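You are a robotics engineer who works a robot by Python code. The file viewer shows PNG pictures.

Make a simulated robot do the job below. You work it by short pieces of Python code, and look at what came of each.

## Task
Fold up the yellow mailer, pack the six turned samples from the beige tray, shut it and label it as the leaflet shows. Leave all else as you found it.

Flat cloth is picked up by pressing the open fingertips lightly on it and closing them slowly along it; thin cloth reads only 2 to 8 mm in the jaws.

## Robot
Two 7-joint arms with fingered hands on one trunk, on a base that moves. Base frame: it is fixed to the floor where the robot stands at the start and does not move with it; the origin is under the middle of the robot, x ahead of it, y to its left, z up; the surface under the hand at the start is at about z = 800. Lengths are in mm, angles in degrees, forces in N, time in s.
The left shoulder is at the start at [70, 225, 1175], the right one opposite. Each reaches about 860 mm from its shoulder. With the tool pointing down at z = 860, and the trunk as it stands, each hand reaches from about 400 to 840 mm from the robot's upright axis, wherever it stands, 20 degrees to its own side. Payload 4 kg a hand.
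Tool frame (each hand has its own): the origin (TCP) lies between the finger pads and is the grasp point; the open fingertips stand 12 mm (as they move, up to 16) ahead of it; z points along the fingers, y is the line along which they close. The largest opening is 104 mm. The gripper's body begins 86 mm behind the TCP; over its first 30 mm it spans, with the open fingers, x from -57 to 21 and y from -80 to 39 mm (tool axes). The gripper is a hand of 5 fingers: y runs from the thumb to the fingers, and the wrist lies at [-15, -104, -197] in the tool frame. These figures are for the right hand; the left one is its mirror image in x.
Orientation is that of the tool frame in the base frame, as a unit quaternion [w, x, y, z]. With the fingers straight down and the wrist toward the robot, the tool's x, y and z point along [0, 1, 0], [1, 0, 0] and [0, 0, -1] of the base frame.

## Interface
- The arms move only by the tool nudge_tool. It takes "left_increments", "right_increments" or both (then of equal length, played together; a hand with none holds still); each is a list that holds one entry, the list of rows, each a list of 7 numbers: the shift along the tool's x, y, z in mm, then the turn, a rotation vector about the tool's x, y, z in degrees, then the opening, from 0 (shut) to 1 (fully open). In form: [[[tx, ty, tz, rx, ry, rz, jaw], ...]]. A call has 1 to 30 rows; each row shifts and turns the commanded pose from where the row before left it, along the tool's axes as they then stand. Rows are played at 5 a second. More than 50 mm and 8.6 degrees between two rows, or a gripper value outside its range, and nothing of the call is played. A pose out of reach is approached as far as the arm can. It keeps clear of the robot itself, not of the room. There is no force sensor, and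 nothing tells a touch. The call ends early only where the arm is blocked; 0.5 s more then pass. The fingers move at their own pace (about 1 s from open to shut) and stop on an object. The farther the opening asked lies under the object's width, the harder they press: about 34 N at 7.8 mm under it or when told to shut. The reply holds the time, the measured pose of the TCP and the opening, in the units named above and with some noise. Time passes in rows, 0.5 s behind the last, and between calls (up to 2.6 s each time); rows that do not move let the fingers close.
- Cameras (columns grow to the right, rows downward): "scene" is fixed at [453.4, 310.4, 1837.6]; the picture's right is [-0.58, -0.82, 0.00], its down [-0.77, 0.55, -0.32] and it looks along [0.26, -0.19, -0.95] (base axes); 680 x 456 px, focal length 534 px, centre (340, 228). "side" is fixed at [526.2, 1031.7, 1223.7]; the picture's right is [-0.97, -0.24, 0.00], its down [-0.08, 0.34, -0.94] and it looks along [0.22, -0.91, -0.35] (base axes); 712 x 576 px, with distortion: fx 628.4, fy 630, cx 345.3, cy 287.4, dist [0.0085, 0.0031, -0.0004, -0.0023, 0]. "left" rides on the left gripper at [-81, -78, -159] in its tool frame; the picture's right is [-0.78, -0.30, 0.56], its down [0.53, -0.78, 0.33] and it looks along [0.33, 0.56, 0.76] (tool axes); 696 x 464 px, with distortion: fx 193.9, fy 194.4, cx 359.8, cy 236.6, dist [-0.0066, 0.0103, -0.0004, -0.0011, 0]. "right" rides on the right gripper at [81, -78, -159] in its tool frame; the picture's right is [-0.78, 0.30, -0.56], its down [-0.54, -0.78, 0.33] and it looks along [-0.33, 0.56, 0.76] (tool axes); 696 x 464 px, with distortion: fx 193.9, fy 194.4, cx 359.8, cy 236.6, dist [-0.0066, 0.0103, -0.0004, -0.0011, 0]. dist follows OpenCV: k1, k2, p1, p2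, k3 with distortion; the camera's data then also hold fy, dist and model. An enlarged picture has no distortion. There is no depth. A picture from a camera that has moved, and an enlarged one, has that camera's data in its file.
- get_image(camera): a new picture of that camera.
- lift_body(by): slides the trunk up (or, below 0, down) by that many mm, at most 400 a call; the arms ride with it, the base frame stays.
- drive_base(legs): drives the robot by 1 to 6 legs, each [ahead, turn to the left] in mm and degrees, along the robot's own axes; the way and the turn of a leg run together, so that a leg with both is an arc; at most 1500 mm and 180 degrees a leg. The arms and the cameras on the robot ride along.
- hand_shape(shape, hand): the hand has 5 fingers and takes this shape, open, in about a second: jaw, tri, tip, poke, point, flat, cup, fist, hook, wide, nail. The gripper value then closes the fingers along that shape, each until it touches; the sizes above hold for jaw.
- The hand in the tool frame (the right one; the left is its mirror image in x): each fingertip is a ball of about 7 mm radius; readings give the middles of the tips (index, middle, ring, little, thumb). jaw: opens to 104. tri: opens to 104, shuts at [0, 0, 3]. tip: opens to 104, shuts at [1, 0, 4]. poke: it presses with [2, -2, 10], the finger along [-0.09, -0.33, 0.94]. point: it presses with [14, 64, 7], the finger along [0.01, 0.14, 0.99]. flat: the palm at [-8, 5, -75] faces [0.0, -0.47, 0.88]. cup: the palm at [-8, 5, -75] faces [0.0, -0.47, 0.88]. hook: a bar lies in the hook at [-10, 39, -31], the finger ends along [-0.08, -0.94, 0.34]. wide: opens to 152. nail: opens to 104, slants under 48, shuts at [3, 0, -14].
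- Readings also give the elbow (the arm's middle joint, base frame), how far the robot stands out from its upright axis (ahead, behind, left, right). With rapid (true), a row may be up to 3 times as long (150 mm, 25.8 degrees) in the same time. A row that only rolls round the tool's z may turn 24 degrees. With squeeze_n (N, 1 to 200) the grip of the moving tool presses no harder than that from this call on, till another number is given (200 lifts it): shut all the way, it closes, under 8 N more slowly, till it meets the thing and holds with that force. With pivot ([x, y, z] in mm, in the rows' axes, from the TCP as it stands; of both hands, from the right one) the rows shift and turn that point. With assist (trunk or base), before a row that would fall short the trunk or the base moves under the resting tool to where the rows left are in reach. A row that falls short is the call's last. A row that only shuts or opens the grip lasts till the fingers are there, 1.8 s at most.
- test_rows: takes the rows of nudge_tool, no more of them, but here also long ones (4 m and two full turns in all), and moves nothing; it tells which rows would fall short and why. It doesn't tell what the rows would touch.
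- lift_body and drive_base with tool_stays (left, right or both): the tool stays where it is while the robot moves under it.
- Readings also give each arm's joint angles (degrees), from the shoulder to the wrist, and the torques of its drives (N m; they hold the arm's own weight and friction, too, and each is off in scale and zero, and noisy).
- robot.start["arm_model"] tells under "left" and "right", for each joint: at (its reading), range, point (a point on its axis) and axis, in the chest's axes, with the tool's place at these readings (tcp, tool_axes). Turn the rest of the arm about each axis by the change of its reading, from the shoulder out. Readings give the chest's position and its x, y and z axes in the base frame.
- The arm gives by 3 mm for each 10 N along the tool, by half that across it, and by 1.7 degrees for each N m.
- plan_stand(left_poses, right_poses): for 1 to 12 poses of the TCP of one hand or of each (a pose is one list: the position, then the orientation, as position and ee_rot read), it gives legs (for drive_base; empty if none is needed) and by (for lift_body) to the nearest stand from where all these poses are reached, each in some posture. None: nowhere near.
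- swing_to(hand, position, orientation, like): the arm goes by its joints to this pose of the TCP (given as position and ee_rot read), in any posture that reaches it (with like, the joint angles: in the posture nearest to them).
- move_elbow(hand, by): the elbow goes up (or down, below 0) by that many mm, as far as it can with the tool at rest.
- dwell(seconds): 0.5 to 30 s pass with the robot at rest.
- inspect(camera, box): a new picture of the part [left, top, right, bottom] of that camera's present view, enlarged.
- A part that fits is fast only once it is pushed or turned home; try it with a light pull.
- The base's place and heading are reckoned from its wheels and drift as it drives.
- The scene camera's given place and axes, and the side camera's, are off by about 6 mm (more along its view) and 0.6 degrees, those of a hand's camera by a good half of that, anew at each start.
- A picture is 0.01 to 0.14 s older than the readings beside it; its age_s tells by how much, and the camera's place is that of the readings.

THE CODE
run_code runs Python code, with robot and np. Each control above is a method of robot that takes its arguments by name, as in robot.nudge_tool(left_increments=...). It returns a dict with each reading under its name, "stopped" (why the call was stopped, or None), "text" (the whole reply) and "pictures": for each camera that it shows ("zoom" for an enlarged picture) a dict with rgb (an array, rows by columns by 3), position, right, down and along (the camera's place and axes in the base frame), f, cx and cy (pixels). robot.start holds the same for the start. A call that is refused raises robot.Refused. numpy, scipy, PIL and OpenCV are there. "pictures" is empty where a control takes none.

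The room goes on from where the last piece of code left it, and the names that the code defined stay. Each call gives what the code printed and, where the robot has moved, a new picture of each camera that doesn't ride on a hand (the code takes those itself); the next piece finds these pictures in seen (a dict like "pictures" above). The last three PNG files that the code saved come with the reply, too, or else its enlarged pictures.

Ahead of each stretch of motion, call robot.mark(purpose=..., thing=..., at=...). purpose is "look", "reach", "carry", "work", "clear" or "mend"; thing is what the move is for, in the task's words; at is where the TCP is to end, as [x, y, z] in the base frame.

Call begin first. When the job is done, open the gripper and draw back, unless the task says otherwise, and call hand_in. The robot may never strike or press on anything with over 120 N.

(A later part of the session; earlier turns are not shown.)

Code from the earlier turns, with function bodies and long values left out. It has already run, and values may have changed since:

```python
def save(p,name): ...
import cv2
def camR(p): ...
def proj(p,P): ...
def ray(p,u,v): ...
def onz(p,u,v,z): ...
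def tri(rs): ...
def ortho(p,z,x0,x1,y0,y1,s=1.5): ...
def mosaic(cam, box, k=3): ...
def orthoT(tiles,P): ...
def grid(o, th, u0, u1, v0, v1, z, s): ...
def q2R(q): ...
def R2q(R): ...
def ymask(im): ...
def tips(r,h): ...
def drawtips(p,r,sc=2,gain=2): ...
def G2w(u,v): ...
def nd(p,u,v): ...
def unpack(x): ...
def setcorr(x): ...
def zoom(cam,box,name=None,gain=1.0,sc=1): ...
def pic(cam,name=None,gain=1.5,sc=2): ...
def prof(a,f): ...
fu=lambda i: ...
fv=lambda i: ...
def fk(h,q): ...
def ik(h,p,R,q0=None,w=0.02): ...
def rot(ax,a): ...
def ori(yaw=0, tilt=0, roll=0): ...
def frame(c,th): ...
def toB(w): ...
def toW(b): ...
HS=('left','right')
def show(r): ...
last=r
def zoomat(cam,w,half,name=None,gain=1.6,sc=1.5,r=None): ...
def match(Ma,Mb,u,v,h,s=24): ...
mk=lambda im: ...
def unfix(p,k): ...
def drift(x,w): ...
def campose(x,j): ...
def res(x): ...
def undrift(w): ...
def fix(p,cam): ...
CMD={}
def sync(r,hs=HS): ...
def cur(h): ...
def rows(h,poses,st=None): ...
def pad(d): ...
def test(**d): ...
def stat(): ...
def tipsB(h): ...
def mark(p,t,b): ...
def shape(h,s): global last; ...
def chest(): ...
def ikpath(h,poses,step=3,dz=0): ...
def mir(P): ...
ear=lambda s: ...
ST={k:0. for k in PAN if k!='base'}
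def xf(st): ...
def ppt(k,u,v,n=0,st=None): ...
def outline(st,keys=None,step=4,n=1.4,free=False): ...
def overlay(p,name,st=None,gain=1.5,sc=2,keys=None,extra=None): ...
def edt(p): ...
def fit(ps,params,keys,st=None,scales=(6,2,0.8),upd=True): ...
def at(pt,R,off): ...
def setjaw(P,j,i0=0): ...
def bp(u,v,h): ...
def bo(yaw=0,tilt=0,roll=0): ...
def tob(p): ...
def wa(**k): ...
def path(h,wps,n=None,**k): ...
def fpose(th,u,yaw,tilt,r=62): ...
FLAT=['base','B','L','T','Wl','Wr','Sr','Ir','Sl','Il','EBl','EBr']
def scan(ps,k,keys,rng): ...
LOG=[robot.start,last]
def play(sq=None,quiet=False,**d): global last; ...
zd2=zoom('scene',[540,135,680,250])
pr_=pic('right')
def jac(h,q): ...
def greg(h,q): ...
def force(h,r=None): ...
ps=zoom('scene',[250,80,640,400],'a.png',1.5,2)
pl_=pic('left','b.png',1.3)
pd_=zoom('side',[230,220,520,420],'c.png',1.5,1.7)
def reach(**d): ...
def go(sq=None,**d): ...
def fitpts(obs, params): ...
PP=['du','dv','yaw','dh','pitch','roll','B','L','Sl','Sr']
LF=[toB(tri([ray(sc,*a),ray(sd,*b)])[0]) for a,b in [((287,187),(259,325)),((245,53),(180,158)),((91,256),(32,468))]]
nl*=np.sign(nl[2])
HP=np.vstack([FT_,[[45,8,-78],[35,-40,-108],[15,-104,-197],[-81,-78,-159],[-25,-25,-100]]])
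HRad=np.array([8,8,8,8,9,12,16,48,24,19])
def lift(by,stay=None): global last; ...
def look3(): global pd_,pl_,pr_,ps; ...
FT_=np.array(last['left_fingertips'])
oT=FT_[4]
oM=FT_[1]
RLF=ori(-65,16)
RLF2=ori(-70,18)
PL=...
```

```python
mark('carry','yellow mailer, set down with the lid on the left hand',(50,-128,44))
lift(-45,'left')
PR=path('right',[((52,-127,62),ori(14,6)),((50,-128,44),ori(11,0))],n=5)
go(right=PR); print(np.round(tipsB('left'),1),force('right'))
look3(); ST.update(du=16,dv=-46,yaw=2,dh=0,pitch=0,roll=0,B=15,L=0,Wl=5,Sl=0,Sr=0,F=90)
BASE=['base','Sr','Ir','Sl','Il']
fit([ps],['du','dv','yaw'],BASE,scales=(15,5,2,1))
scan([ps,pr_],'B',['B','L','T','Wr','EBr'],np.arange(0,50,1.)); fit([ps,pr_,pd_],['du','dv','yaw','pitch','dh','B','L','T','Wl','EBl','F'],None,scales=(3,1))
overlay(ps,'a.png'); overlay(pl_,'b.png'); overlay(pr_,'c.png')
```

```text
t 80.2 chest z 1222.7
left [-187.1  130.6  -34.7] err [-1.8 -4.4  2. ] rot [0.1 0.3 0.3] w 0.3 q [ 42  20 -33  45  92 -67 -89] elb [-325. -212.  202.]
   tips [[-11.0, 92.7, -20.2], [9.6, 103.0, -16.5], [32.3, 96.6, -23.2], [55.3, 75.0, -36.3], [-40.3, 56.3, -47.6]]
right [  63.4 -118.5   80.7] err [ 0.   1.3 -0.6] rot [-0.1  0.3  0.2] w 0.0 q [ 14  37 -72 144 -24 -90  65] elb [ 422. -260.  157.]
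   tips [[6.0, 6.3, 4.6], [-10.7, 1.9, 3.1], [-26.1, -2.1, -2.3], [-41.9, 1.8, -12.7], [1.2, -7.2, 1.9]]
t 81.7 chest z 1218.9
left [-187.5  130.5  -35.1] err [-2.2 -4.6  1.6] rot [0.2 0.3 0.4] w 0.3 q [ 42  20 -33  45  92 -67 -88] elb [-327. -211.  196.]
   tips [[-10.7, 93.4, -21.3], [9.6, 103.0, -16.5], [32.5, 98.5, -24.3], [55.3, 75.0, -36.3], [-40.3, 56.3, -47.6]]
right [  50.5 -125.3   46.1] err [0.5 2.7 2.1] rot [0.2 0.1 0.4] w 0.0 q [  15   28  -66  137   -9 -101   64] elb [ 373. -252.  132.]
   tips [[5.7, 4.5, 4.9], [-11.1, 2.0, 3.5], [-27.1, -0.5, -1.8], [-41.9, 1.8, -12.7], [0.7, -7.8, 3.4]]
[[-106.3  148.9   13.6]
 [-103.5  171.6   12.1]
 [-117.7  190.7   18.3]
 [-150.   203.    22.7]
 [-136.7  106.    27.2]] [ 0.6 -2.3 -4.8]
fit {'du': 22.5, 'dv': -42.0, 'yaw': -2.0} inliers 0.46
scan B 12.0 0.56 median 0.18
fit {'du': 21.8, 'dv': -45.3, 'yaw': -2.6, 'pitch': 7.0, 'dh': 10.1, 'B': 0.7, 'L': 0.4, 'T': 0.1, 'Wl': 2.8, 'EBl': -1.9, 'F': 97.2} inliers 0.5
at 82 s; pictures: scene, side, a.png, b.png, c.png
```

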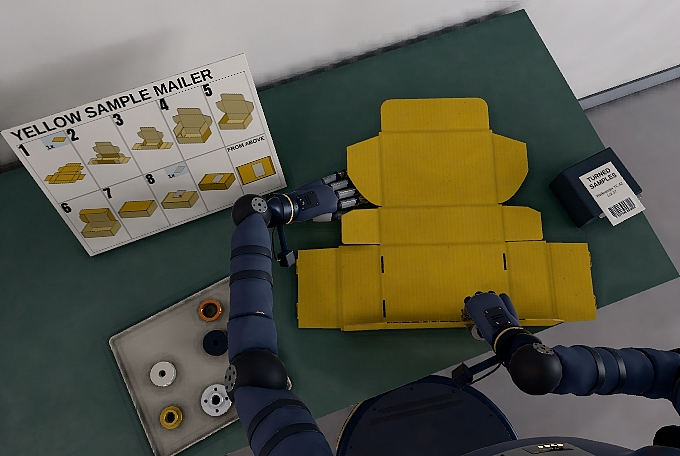

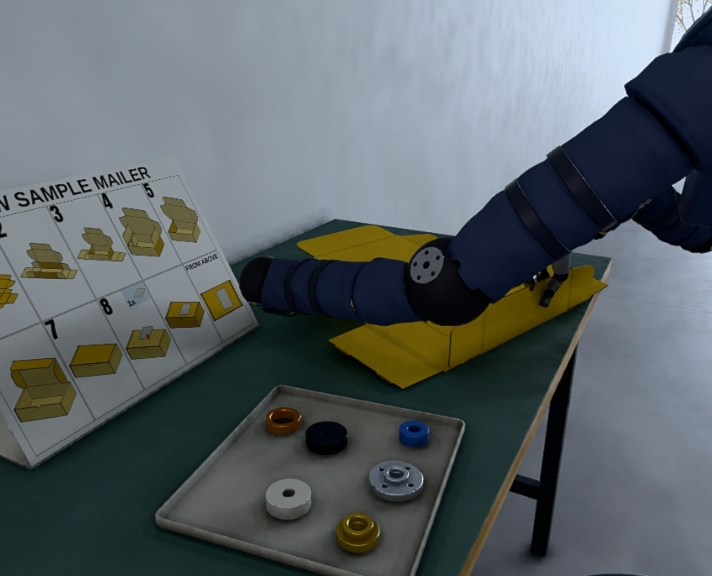

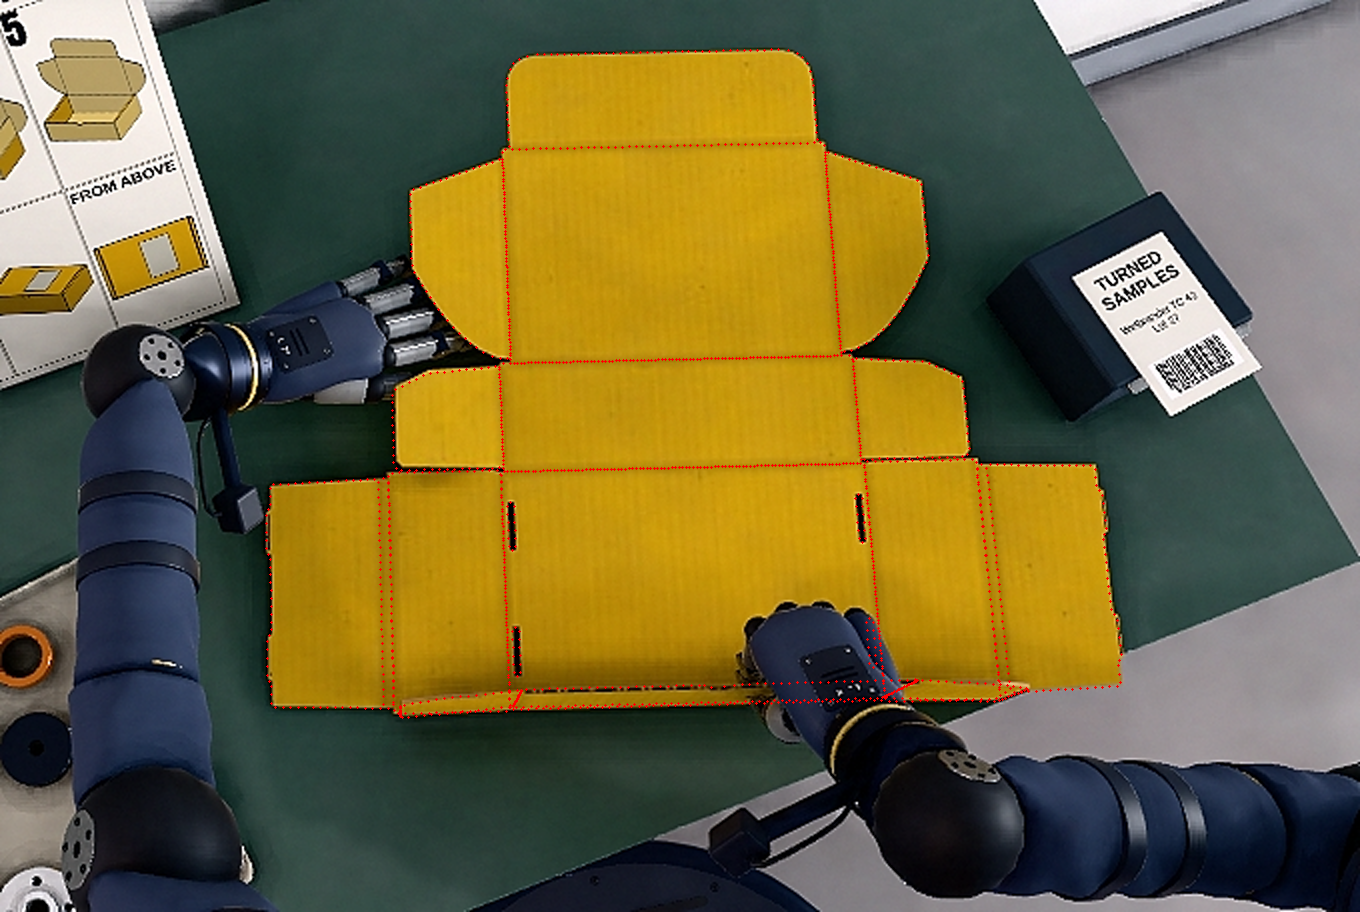

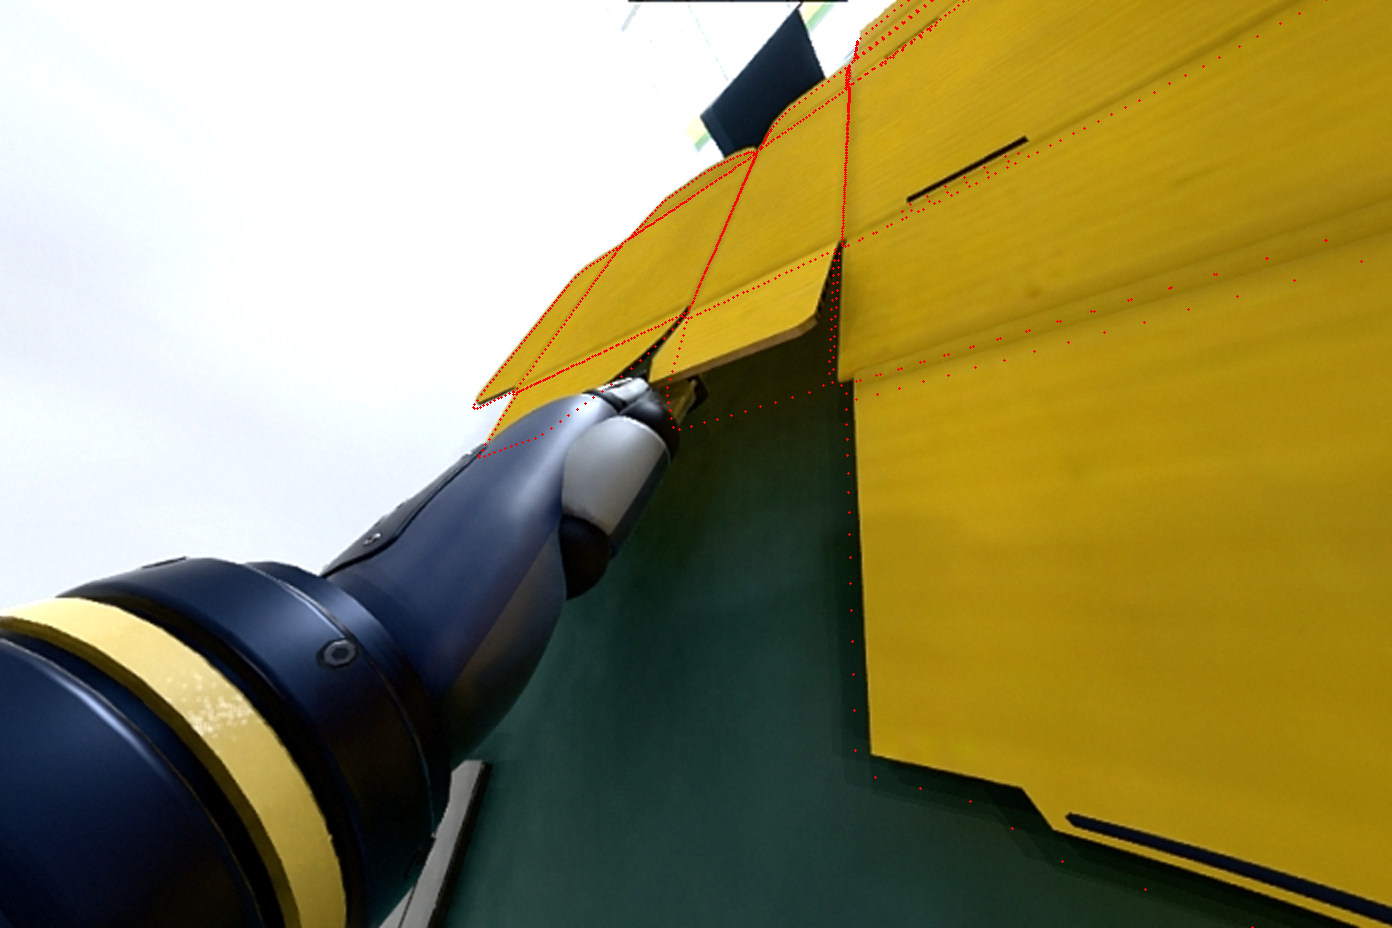

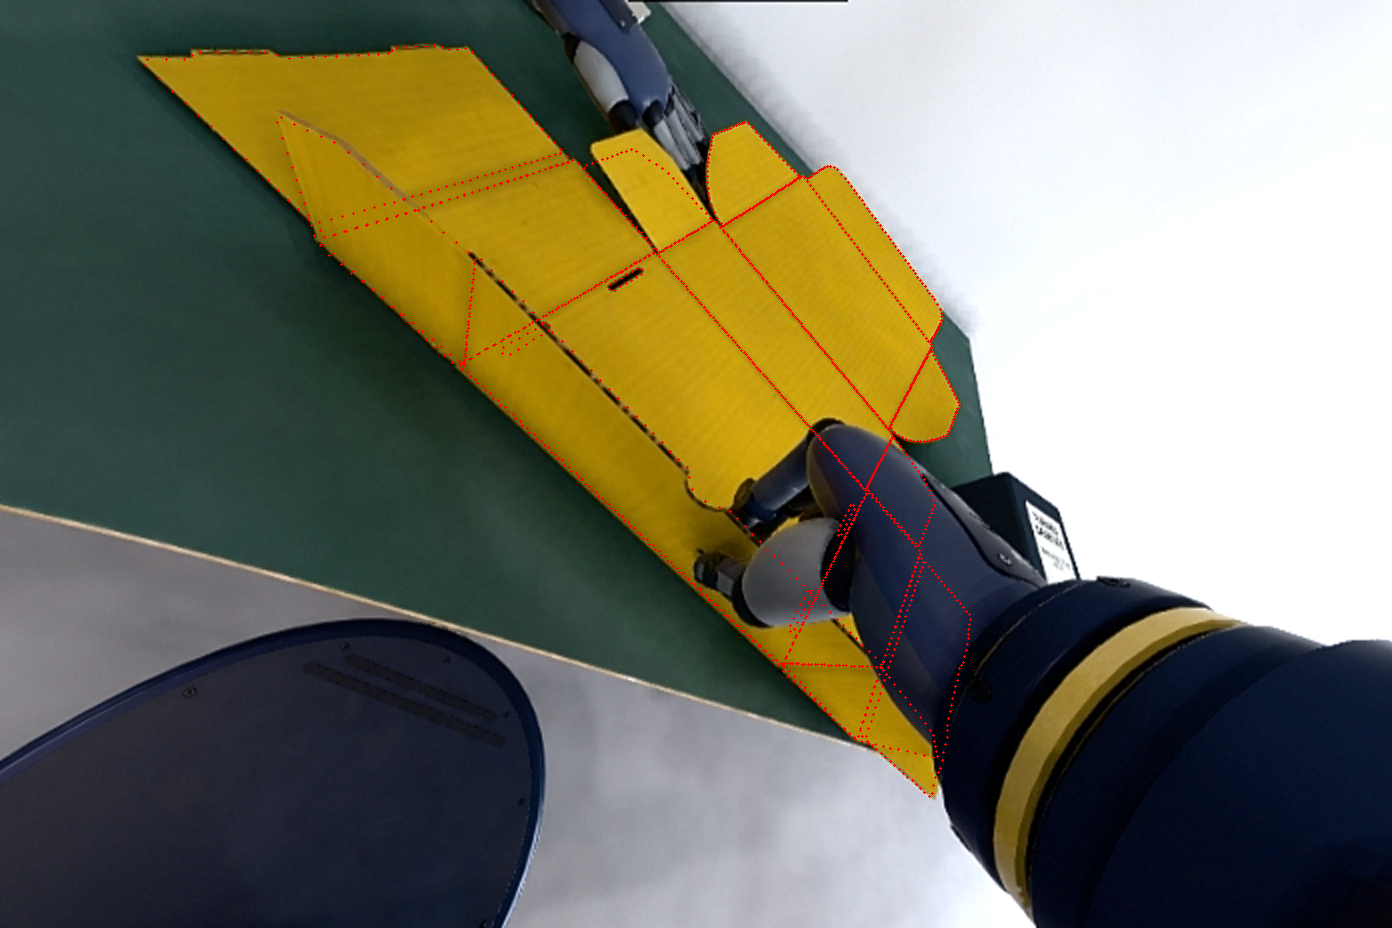

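```python
RLF=ori(-78,18); pr=cur('right')[0]
PL=path('left',[(at((-86,142,33),RLF,oT),RLF)],n=6)
PR=path('right',[(pr+[0,0,-4],)],n=1)
mark('reach','rear wall and lid of the yellow mailer',PL[-1][0])
go(left=[cur('left')]+PL,right=PR); print(np.round(tob(tipsB('left')),1),force('right'))
look3(); ST.update(pitch=9,dh=13,B=3,EBl=10)
fit([ps,pr_,pd_],['du','dv','yaw','pitch','dh','B','L','T','Wl','EBl','F'],None,scales=(10,4,1))
overlay(ps,'a.png'); overlay(pl_,'b.png'); overlay(pr_,'c.png'); print(np.round(tob(tipsB('left')),1))
```

```text
NOT IN REACH ['left hand would fall short: row 7 (row 7: joint 4 at its end (1 is at the shoulder); short by 7.0 mm and 1.0 degrees; the last pose is in reach with the trunk moved by -150.0 mm; with assist the robot looks for a place from which the rows are in reach)']
Traceback (most recent call last):
  File "code52", line 6, in <module>
    go(left=[cur('left')]+PL,right=PR); print(np.round(tob(tipsB('left')),1),force('right'))
    ~~^^^^^^^^^^^^^^^^^^^^^^^^^^^^^^^^
  File "code45", line 13, in go
    raise RuntimeError('not in reach')
RuntimeError: not in reach
at 82 s; pictures: scene, side
```

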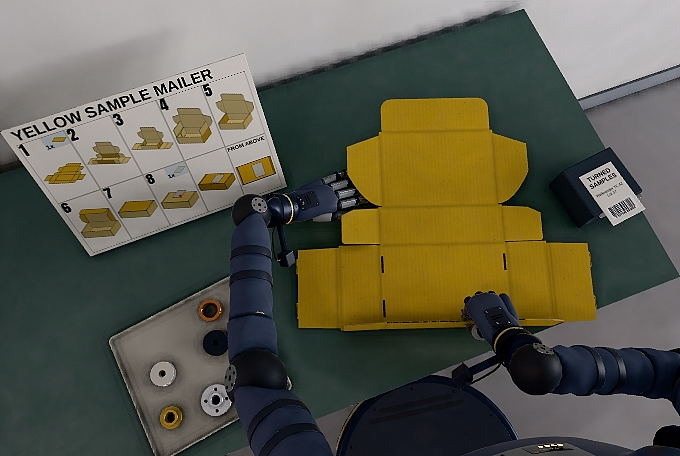

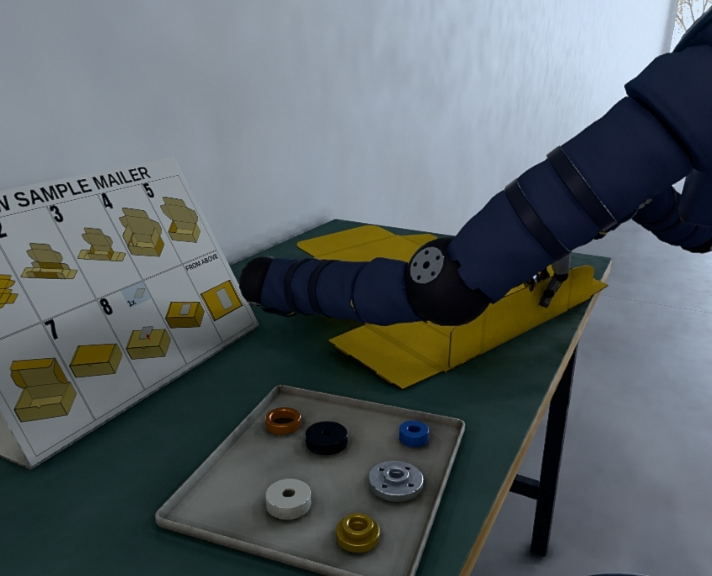

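```python
RLF=ori(-75,17)
PL=path('left',[(at((-88,134,35),RLF,oT),RLF)],n=6)
mark('reach','rear wall and lid of the yellow mailer',PL[-1][0])
go(left=[cur('left')]+PL,right=PR); print(np.round(tob(tipsB('left')),1),force('right'))
look3(); ST.update(pitch=9,dh=13,B=3,EBl=10)
fit([ps,pr_,pd_],['du','dv','yaw','pitch','dh','B','L','T','Wl','EBl','F'],None,scales=(10,4,1))
overlay(ps,'a.png'); overlay(pl_,'b.png'); overlay(pr_,'c.png'); print(np.round(tob(tipsB('left')),1))
```

```text
t 83.6 chest z 1219.7
left [-137.2  158.5  -24.7] err [-0.2 -4.1  2.3] rot [ 0.2 -0.3  0.2] w 0.3 q [ 51  11 -35  30  91 -70 -94] elb [-280. -164.  225.]
   tips [[-10.7, 93.4, -21.3], [9.6, 103.8, -16.3], [33.5, 98.2, -23.8], [55.3, 75.0, -36.3], [-40.3, 56.3, -47.6]]
right [  50.2 -125.5   46.4] err [0.2 2.5 6.4] rot [0.2 0.3 0.1] w 0.0 q [  15   28  -66  136  -10 -101   64] elb [ 379. -252.  130.]
   tips [[5.7, 4.5, 4.9], [-10.0, 3.4, 3.2], [-25.6, -3.3, -1.8], [-41.9, 1.8, -12.7], [-0.2, -8.5, 2.9]]
[[ -85.7  211.5   23.4]
 [ -81.   234.4   21.8]
 [ -95.5  254.8   27.3]
 [-126.8  267.7   32.4]
 [-117.8  170.1   37.4]] [ -3.2  -2.4 -14.9]
fit {'du': 24.8, 'dv': -42.8, 'yaw': -4.6, 'pitch': 12.7, 'dh': 18.9, 'B': 0.1, 'L': 1.5, 'T': -0.9, 'Wl': 5.2, 'EBl': 1.2, 'F': 99.4} inliers 0.55
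[[ -95.9  205.6   23.4]
 [ -92.   228.6   21.8]
 [-107.2  248.5   27.3]
 [-138.9  260.3   32.4]
 [-126.6  163.1   37.4]]
at 84 s; pictures: scene, side, a.png, b.png, c.png
```

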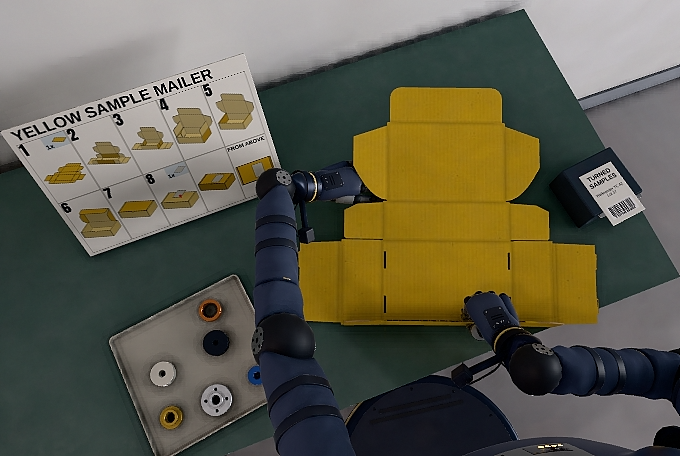

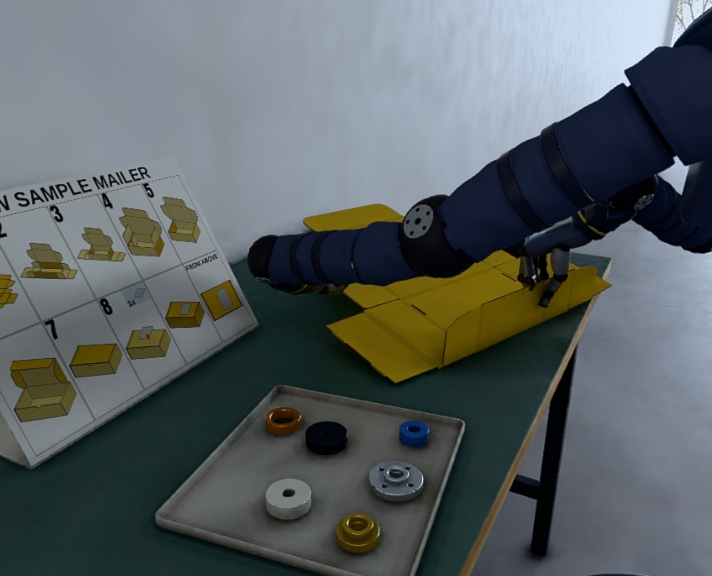

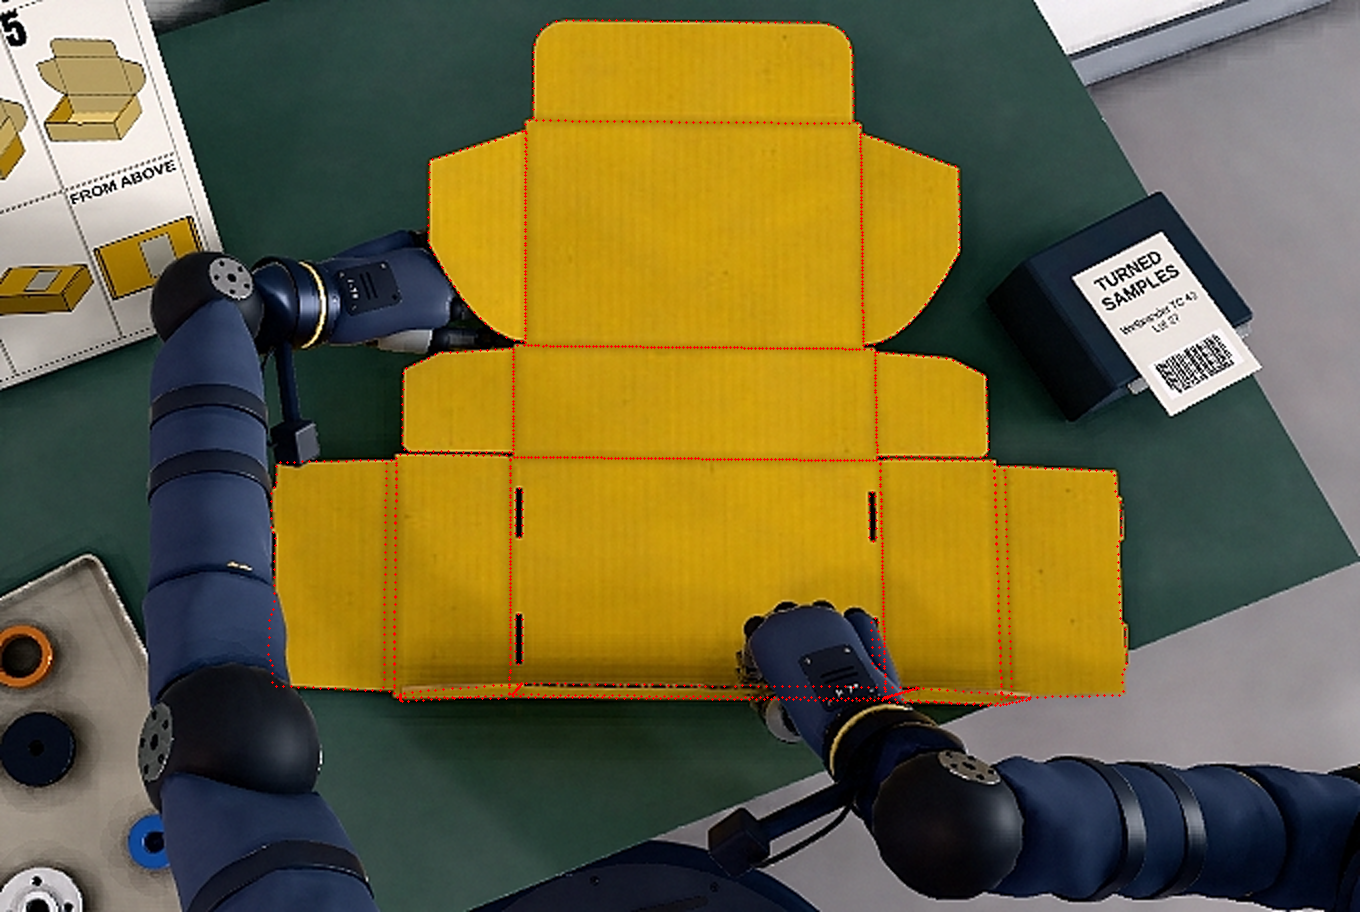

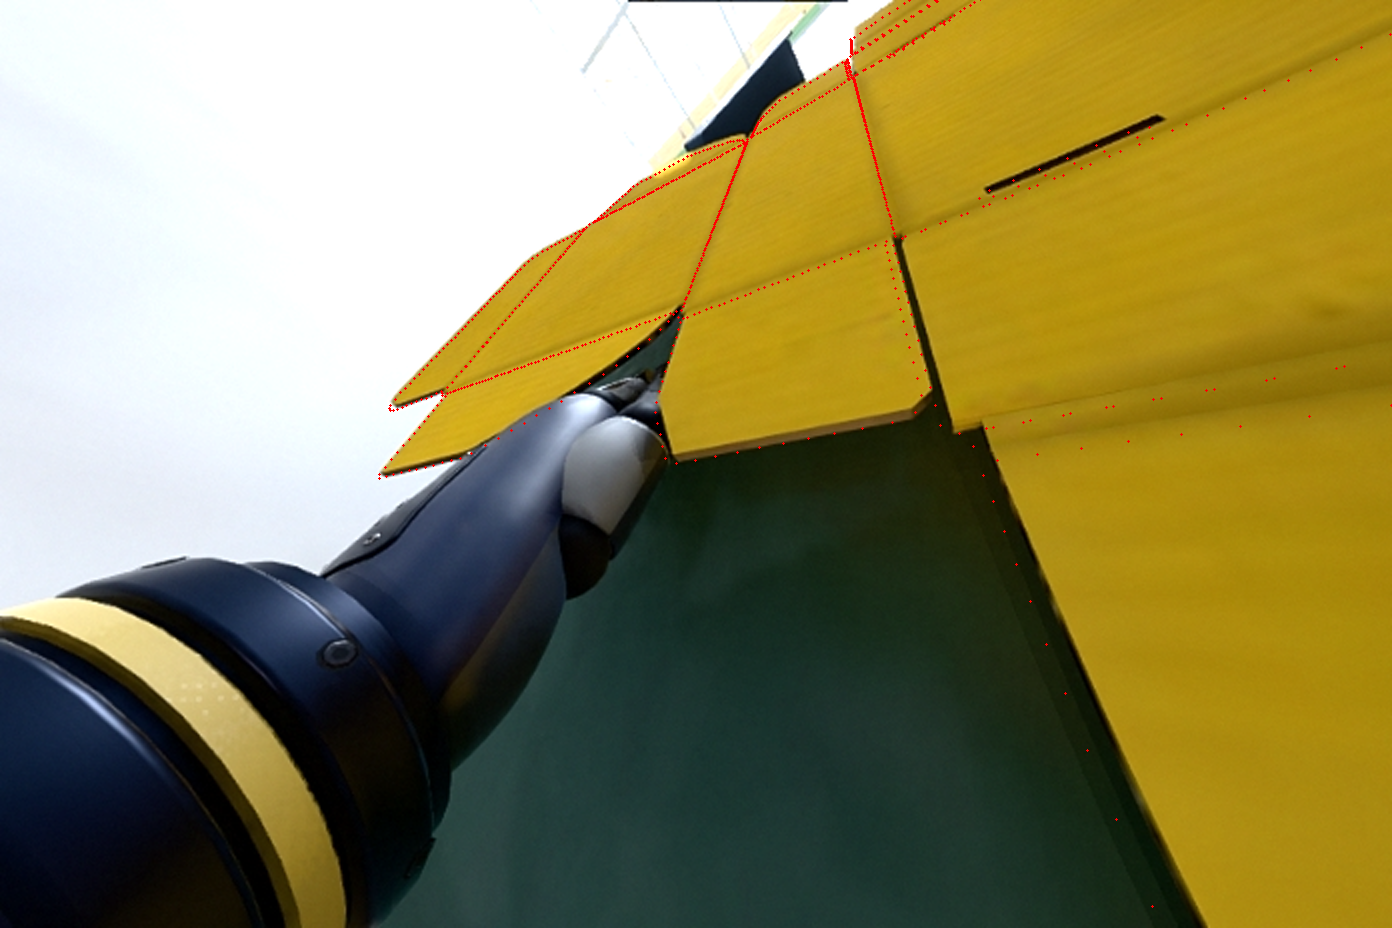

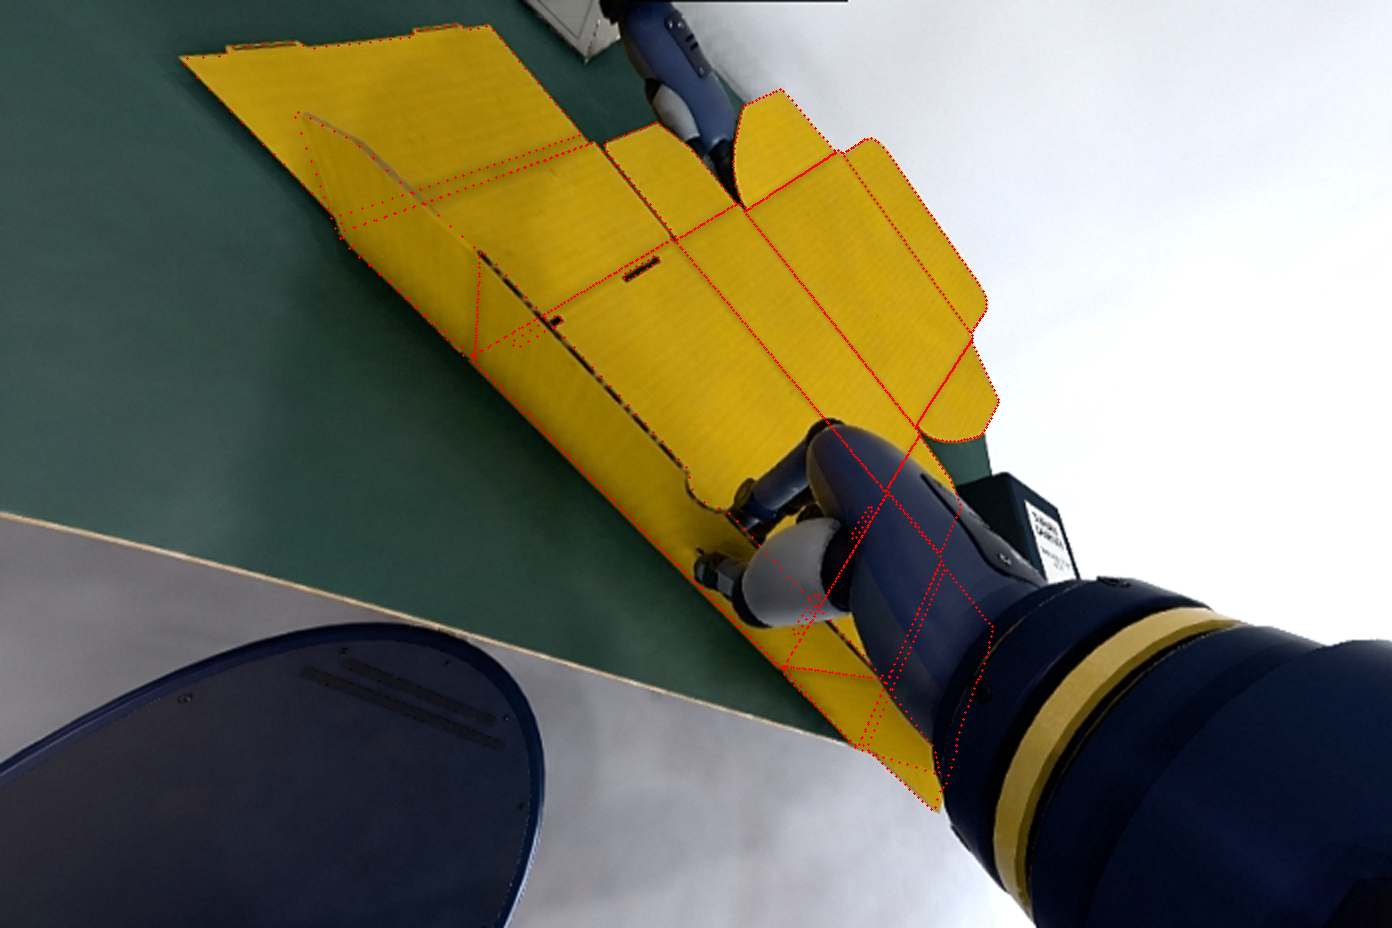

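```python
pr,Rr,_=cur('right')
RW=bo(98,0,-15)
mark('reach','base of the yellow mailer',bp(160,-36,0))
PR=[(pr+[0,0,5],Rr,0.45)]+path('right',[(pr+[3,0,62],Rr,0.45),(bp(150,-25,105),RW,0.45)],start=(pr+[0,0,5],Rr,0.45),w=8)
go(right=PR); shape('right','wide'); stat()
look3(); ST['F']=90
fit([ps,pr_,pd_],['du','dv','yaw','pitch','dh','B','L','T','Wl','EBl','F'],None,scales=(6,3,1))
overlay(ps,'a.png'); overlay(pr_,'c.png'); print(np.round(tob(tipsB('right')),1))
```

```text
NOT IN REACH ['right hand would fall short: row 5, 6, 7, 8, 9, 10, 11, 12, 13, 14, 15 (row 5: joint 4 at its end (1 is at the shoulder); short by 6.0 mm and 8.0 degrees; another posture of the arm reaches the last pose; with assist the robot looks for a place from which the rows are in reach)']
Traceback (most recent call last):
  File "code54", line 6, in <module>
    go(right=PR); shape('right','wide'); stat()
    ~~^^^^^^^^^^
  File "code45", line 13, in go
    raise RuntimeError('not in reach')
RuntimeError: not in reach
at 84 s; pictures: scene, side
```

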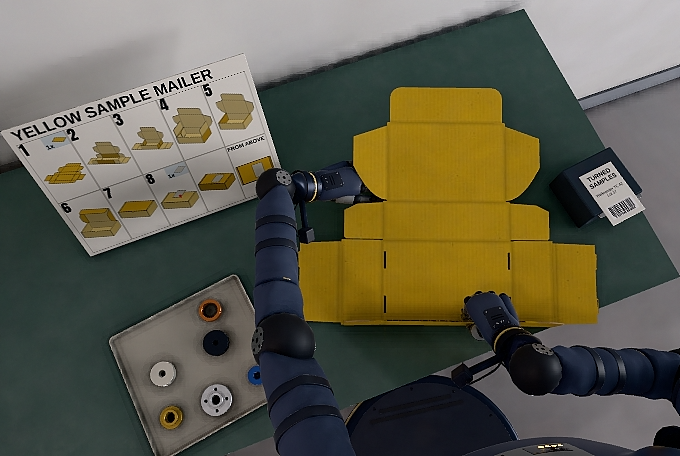

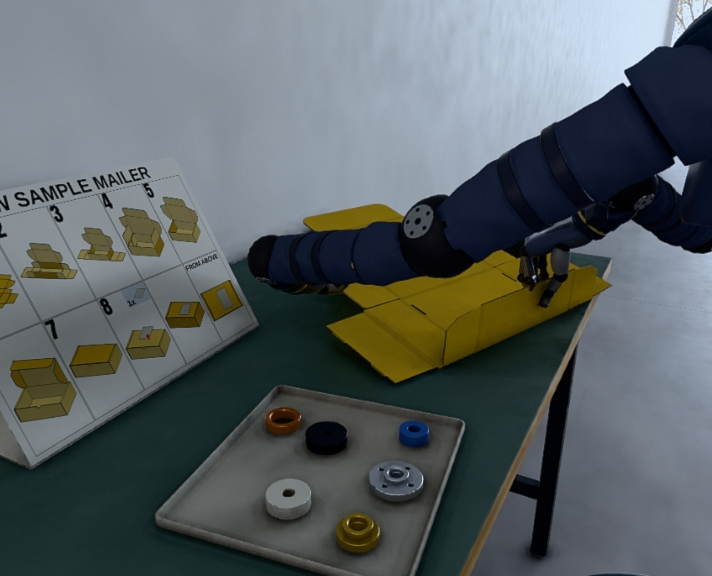

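```python
PR=[(pr+[0,0,5],Rr,0.45)]+path('right',[((50,-124,97),Rr,0.45),((70,-70,100),ori(28,0),0.45),(bp(150,-20,100),RW,0.45)],start=(pr+[0,0,5],Rr,0.45),w=8)
go(right=PR); shape('right','wide'); stat()
look3(); ST['F']=90
fit([ps,pr_,pd_],['du','dv','yaw','pitch','dh','B','L','T','Wl','EBl','F'],None,scales=(6,3,1))
overlay(ps,'a.png'); overlay(pr_,'c.png'); print(np.round(tob(tipsB('right')),1))
```

```text
t 87.1 chest z 1218.5
left [-137.2  159.1  -25. ] err [-0.2 -3.5  2. ] rot [ 0.1 -0.1  0.3] w 0.3 q [ 51  11 -35  31  90 -70 -93] elb [-279. -164.  226.]
   tips [[-10.7, 93.4, -21.3], [10.0, 105.6, -19.0], [32.7, 97.0, -24.5], [55.3, 75.0, -36.3], [-39.9, 57.0, -47.5]]
right [173.  -75.6  99.9] err [ 0.2 -0.9 -0.1] rot [-0.4  0.4 -1.3] w 49.0 q [ 31  74 -55 136  71 -44 -34] elb [ 553. -250.  336.]
   tips [[4.2, 31.3, 4.8], [-11.0, 30.3, 4.4], [-27.6, 31.1, -0.4], [-43.2, 32.5, -12.3], [9.7, -32.7, 3.1]]
t 88.0 chest z 1218.1
left [-135.9  159.7  -24.9] err [ 1.1 -2.9  2.1] rot [0.  0.  0.3] w 0.3 q [ 51  11 -35  31  90 -70 -93] elb [-279. -164.  226.]
   tips [[-10.7, 93.4, -21.3], [10.0, 105.6, -19.0], [32.7, 97.0, -24.5], [55.3, 75.0, -36.3], [-39.9, 57.0, -47.5]]
right [173.9 -73.4  97.7] err [ 1.2  1.3 -2.3] rot [0.3 0.1 0.1] w 146.1 q [ 31  74 -56 135  72 -45 -36] elb [ 551. -246.  332.]
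   tips [[6.4, 78.5, -10.9], [-11.4, 78.6, -9.4], [-27.0, 78.9, -14.7], [-45.5, 71.6, -30.3], [2.1, -82.5, -13.1]]
fit {'du': 25.1, 'dv': -49.5, 'yaw': -2.4, 'pitch': 10.1, 'dh': 18.6, 'B': 11.4, 'L': -12.0, 'T': -3268.9, 'Wl': 37.8, 'EBl': -84.8, 'F': 95.0} inliers 0.09
[[ 72.6 -34.8 106.6]
 [ 70.7 -17.3 109.9]
 [ 69.   -3.7 119.1]
 [ 74.8  10.7 139. ]
 [232.4 -14.6 109.7]]
at 88 s; pictures: scene, side, a.png, c.png
```

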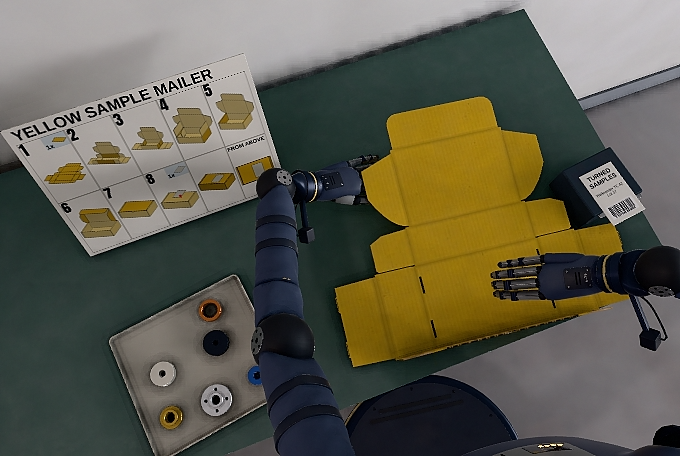

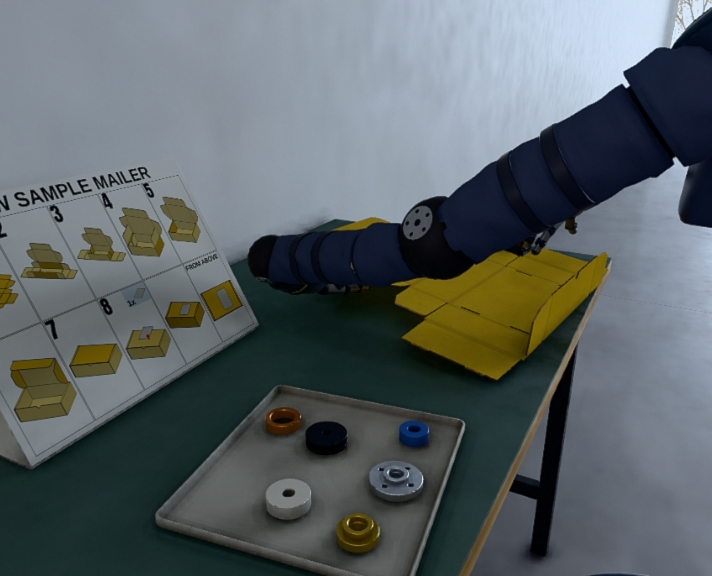

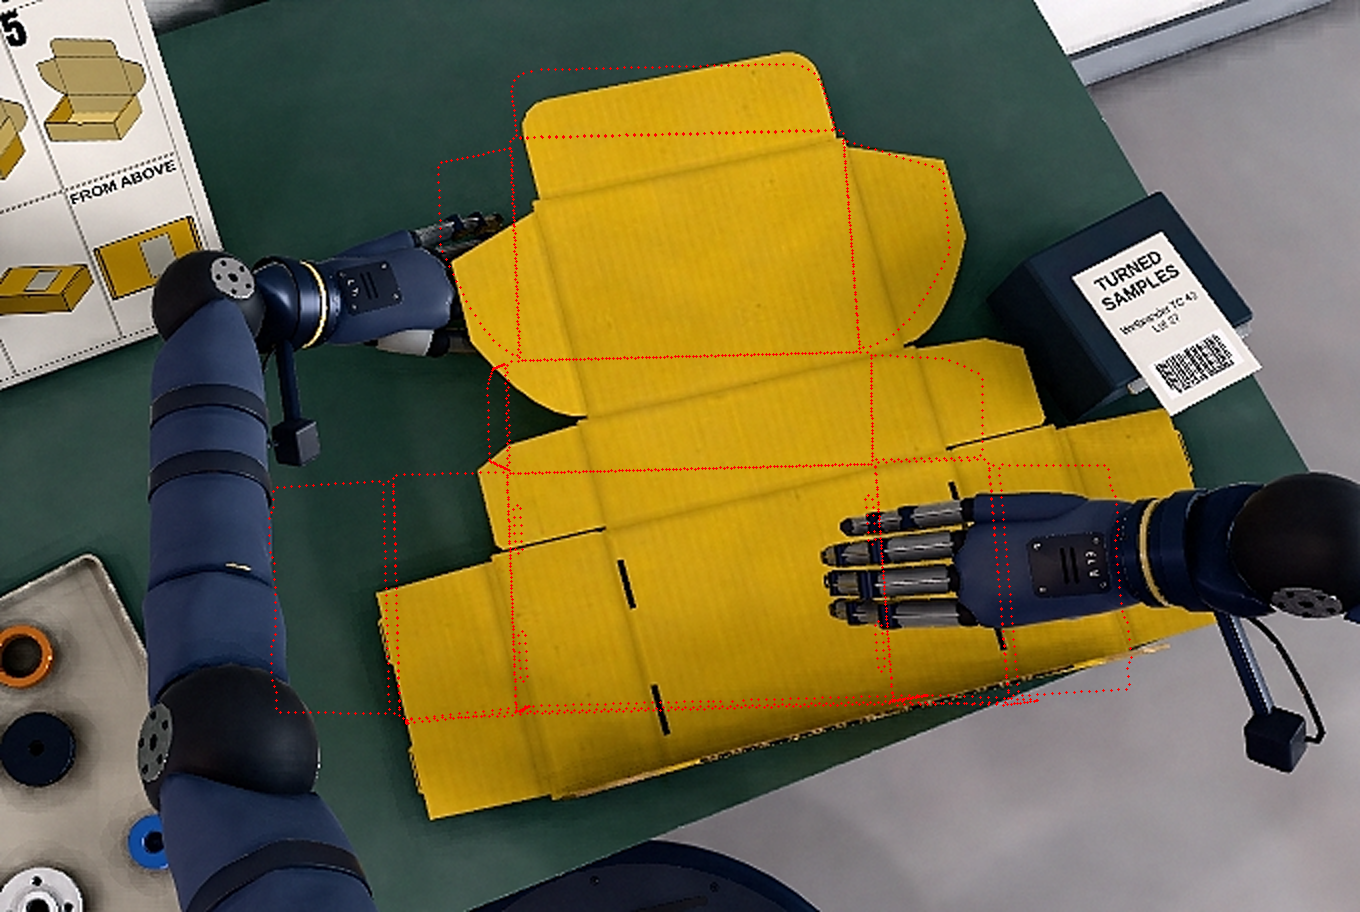

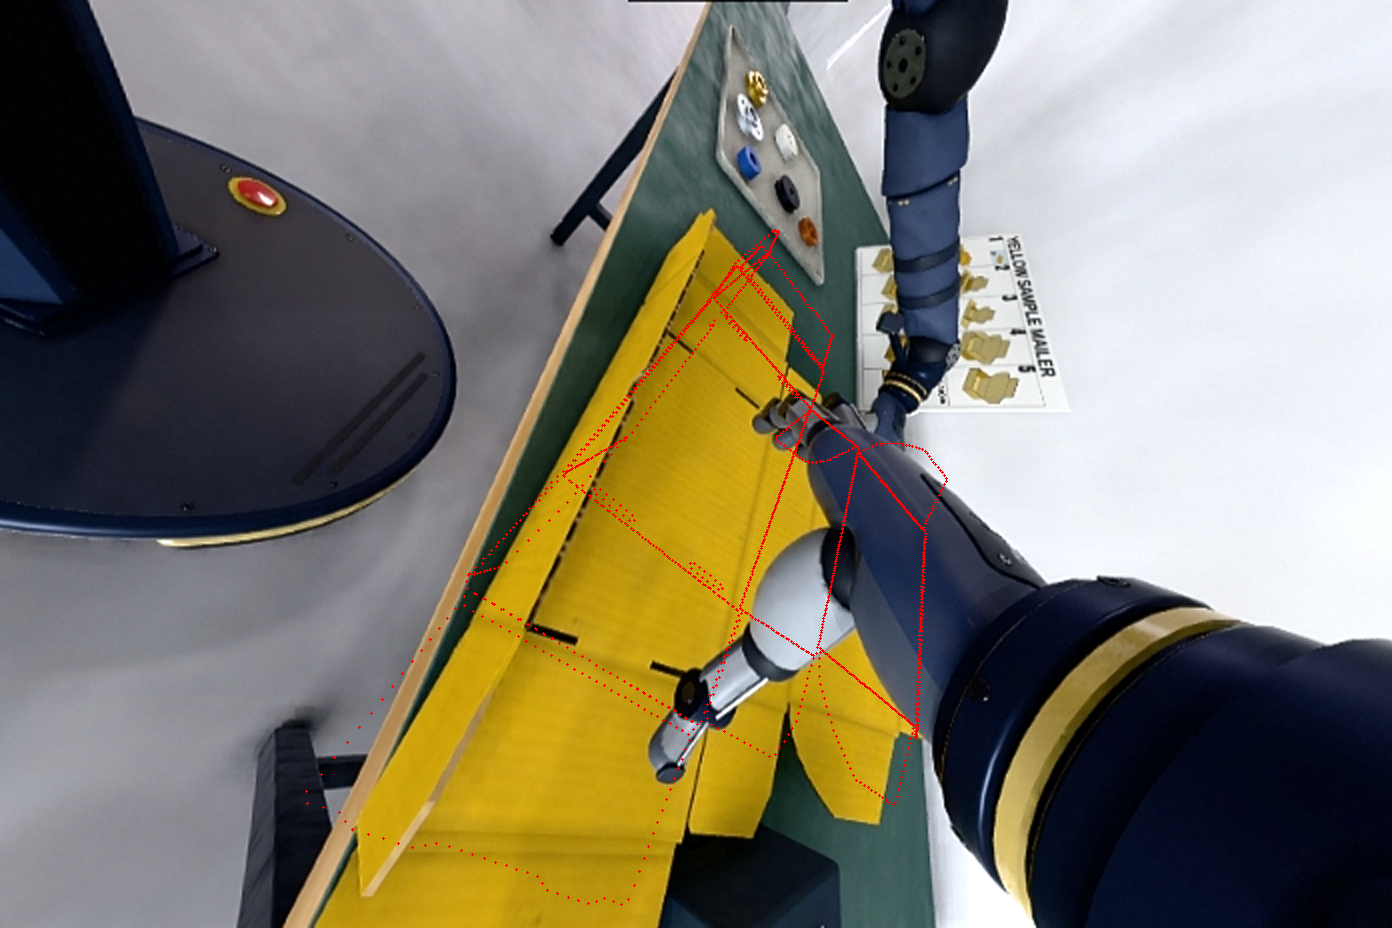

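```python
ST.update(du=95,dv=-55,yaw=10,pitch=8,dh=11,roll=0,B=0,L=0,T=0,Wl=0,EBl=0,F=90)
ob=[(ps,'base',-122,43,626/2,584/2),(ps,'base',-122,-43,660/2,710/2),(ps,'Wl',-186.5,289,453/2,261/2),(ps,'Wr',186.5,289,944/2,160/2),(ps,'Il',-290,76.5,377/2,594/2),(ps,'Il',-290,-76.5,429/2,819/2),(ps,'Ir',290,76.5,1167/2,409/2),(ps,'EBr',203,142,1022/2,346/2),(pr_,'base',122,-43,553/2,634/2),(pr_,'Wr',186.5,289,879/2,823/2),(pr_,'base',-122,-43,680/2,343/2)]
fitpts(ob,['du','dv','yaw','pitch','dh','roll'])
fit([ps,pr_,pl_],['du','dv','yaw','pitch','dh','roll','B','L','Wl','F'],None,scales=(3,1))
overlay(ps,'a.png'); overlay(pl_,'b.png'); print(np.round(tob(tipsB('left')),1))
print('edge',[np.round(tob([u,-204+0.294*u,0])) for u in (-100,100,250,400)],'disp',[np.round(tob(x)) for x in ([314,59,0],[273,158,0],[420,103,0])])
zd3=zoom('scene',[540,135,680,250]); save(np.clip(np.dstack([zd2['rgb'][...,1],zd3['rgb'][...,1],zd3['rgb'][...,1]])*2.0,0,255).astype(np.uint8),'c.png')
```

```text
pts {'du': 101.7, 'dv': -66.8, 'yaw': 9.5, 'pitch': 9.4, 'dh': 16.7, 'roll': 2.0} 2.7
fit {'du': 101.3, 'dv': -66.9, 'yaw': 9.5, 'pitch': 8.9, 'dh': 14.8, 'roll': 0.8, 'B': 0.4, 'L': 2.0, 'Wl': 4.0, 'F': 95.4} inliers 0.47
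[[-112.7  260.4   22.7]
 [-102.5  282.3   24.1]
 [-114.6  303.9   26.9]
 [-141.2  323.9   31.8]
 [-152.   227.1   37.1]]
edge [array([-226., -131.,    0.]), array([ -19., -106.,    0.]), array([136., -87.,   0.]), array([291., -69.,   0.])] disp [array([231.,  89.,   0.]), array([207., 193.,   0.]), array([342., 115.,   0.])]
at 88 s; pictures: a.png, b.png, c.png
```

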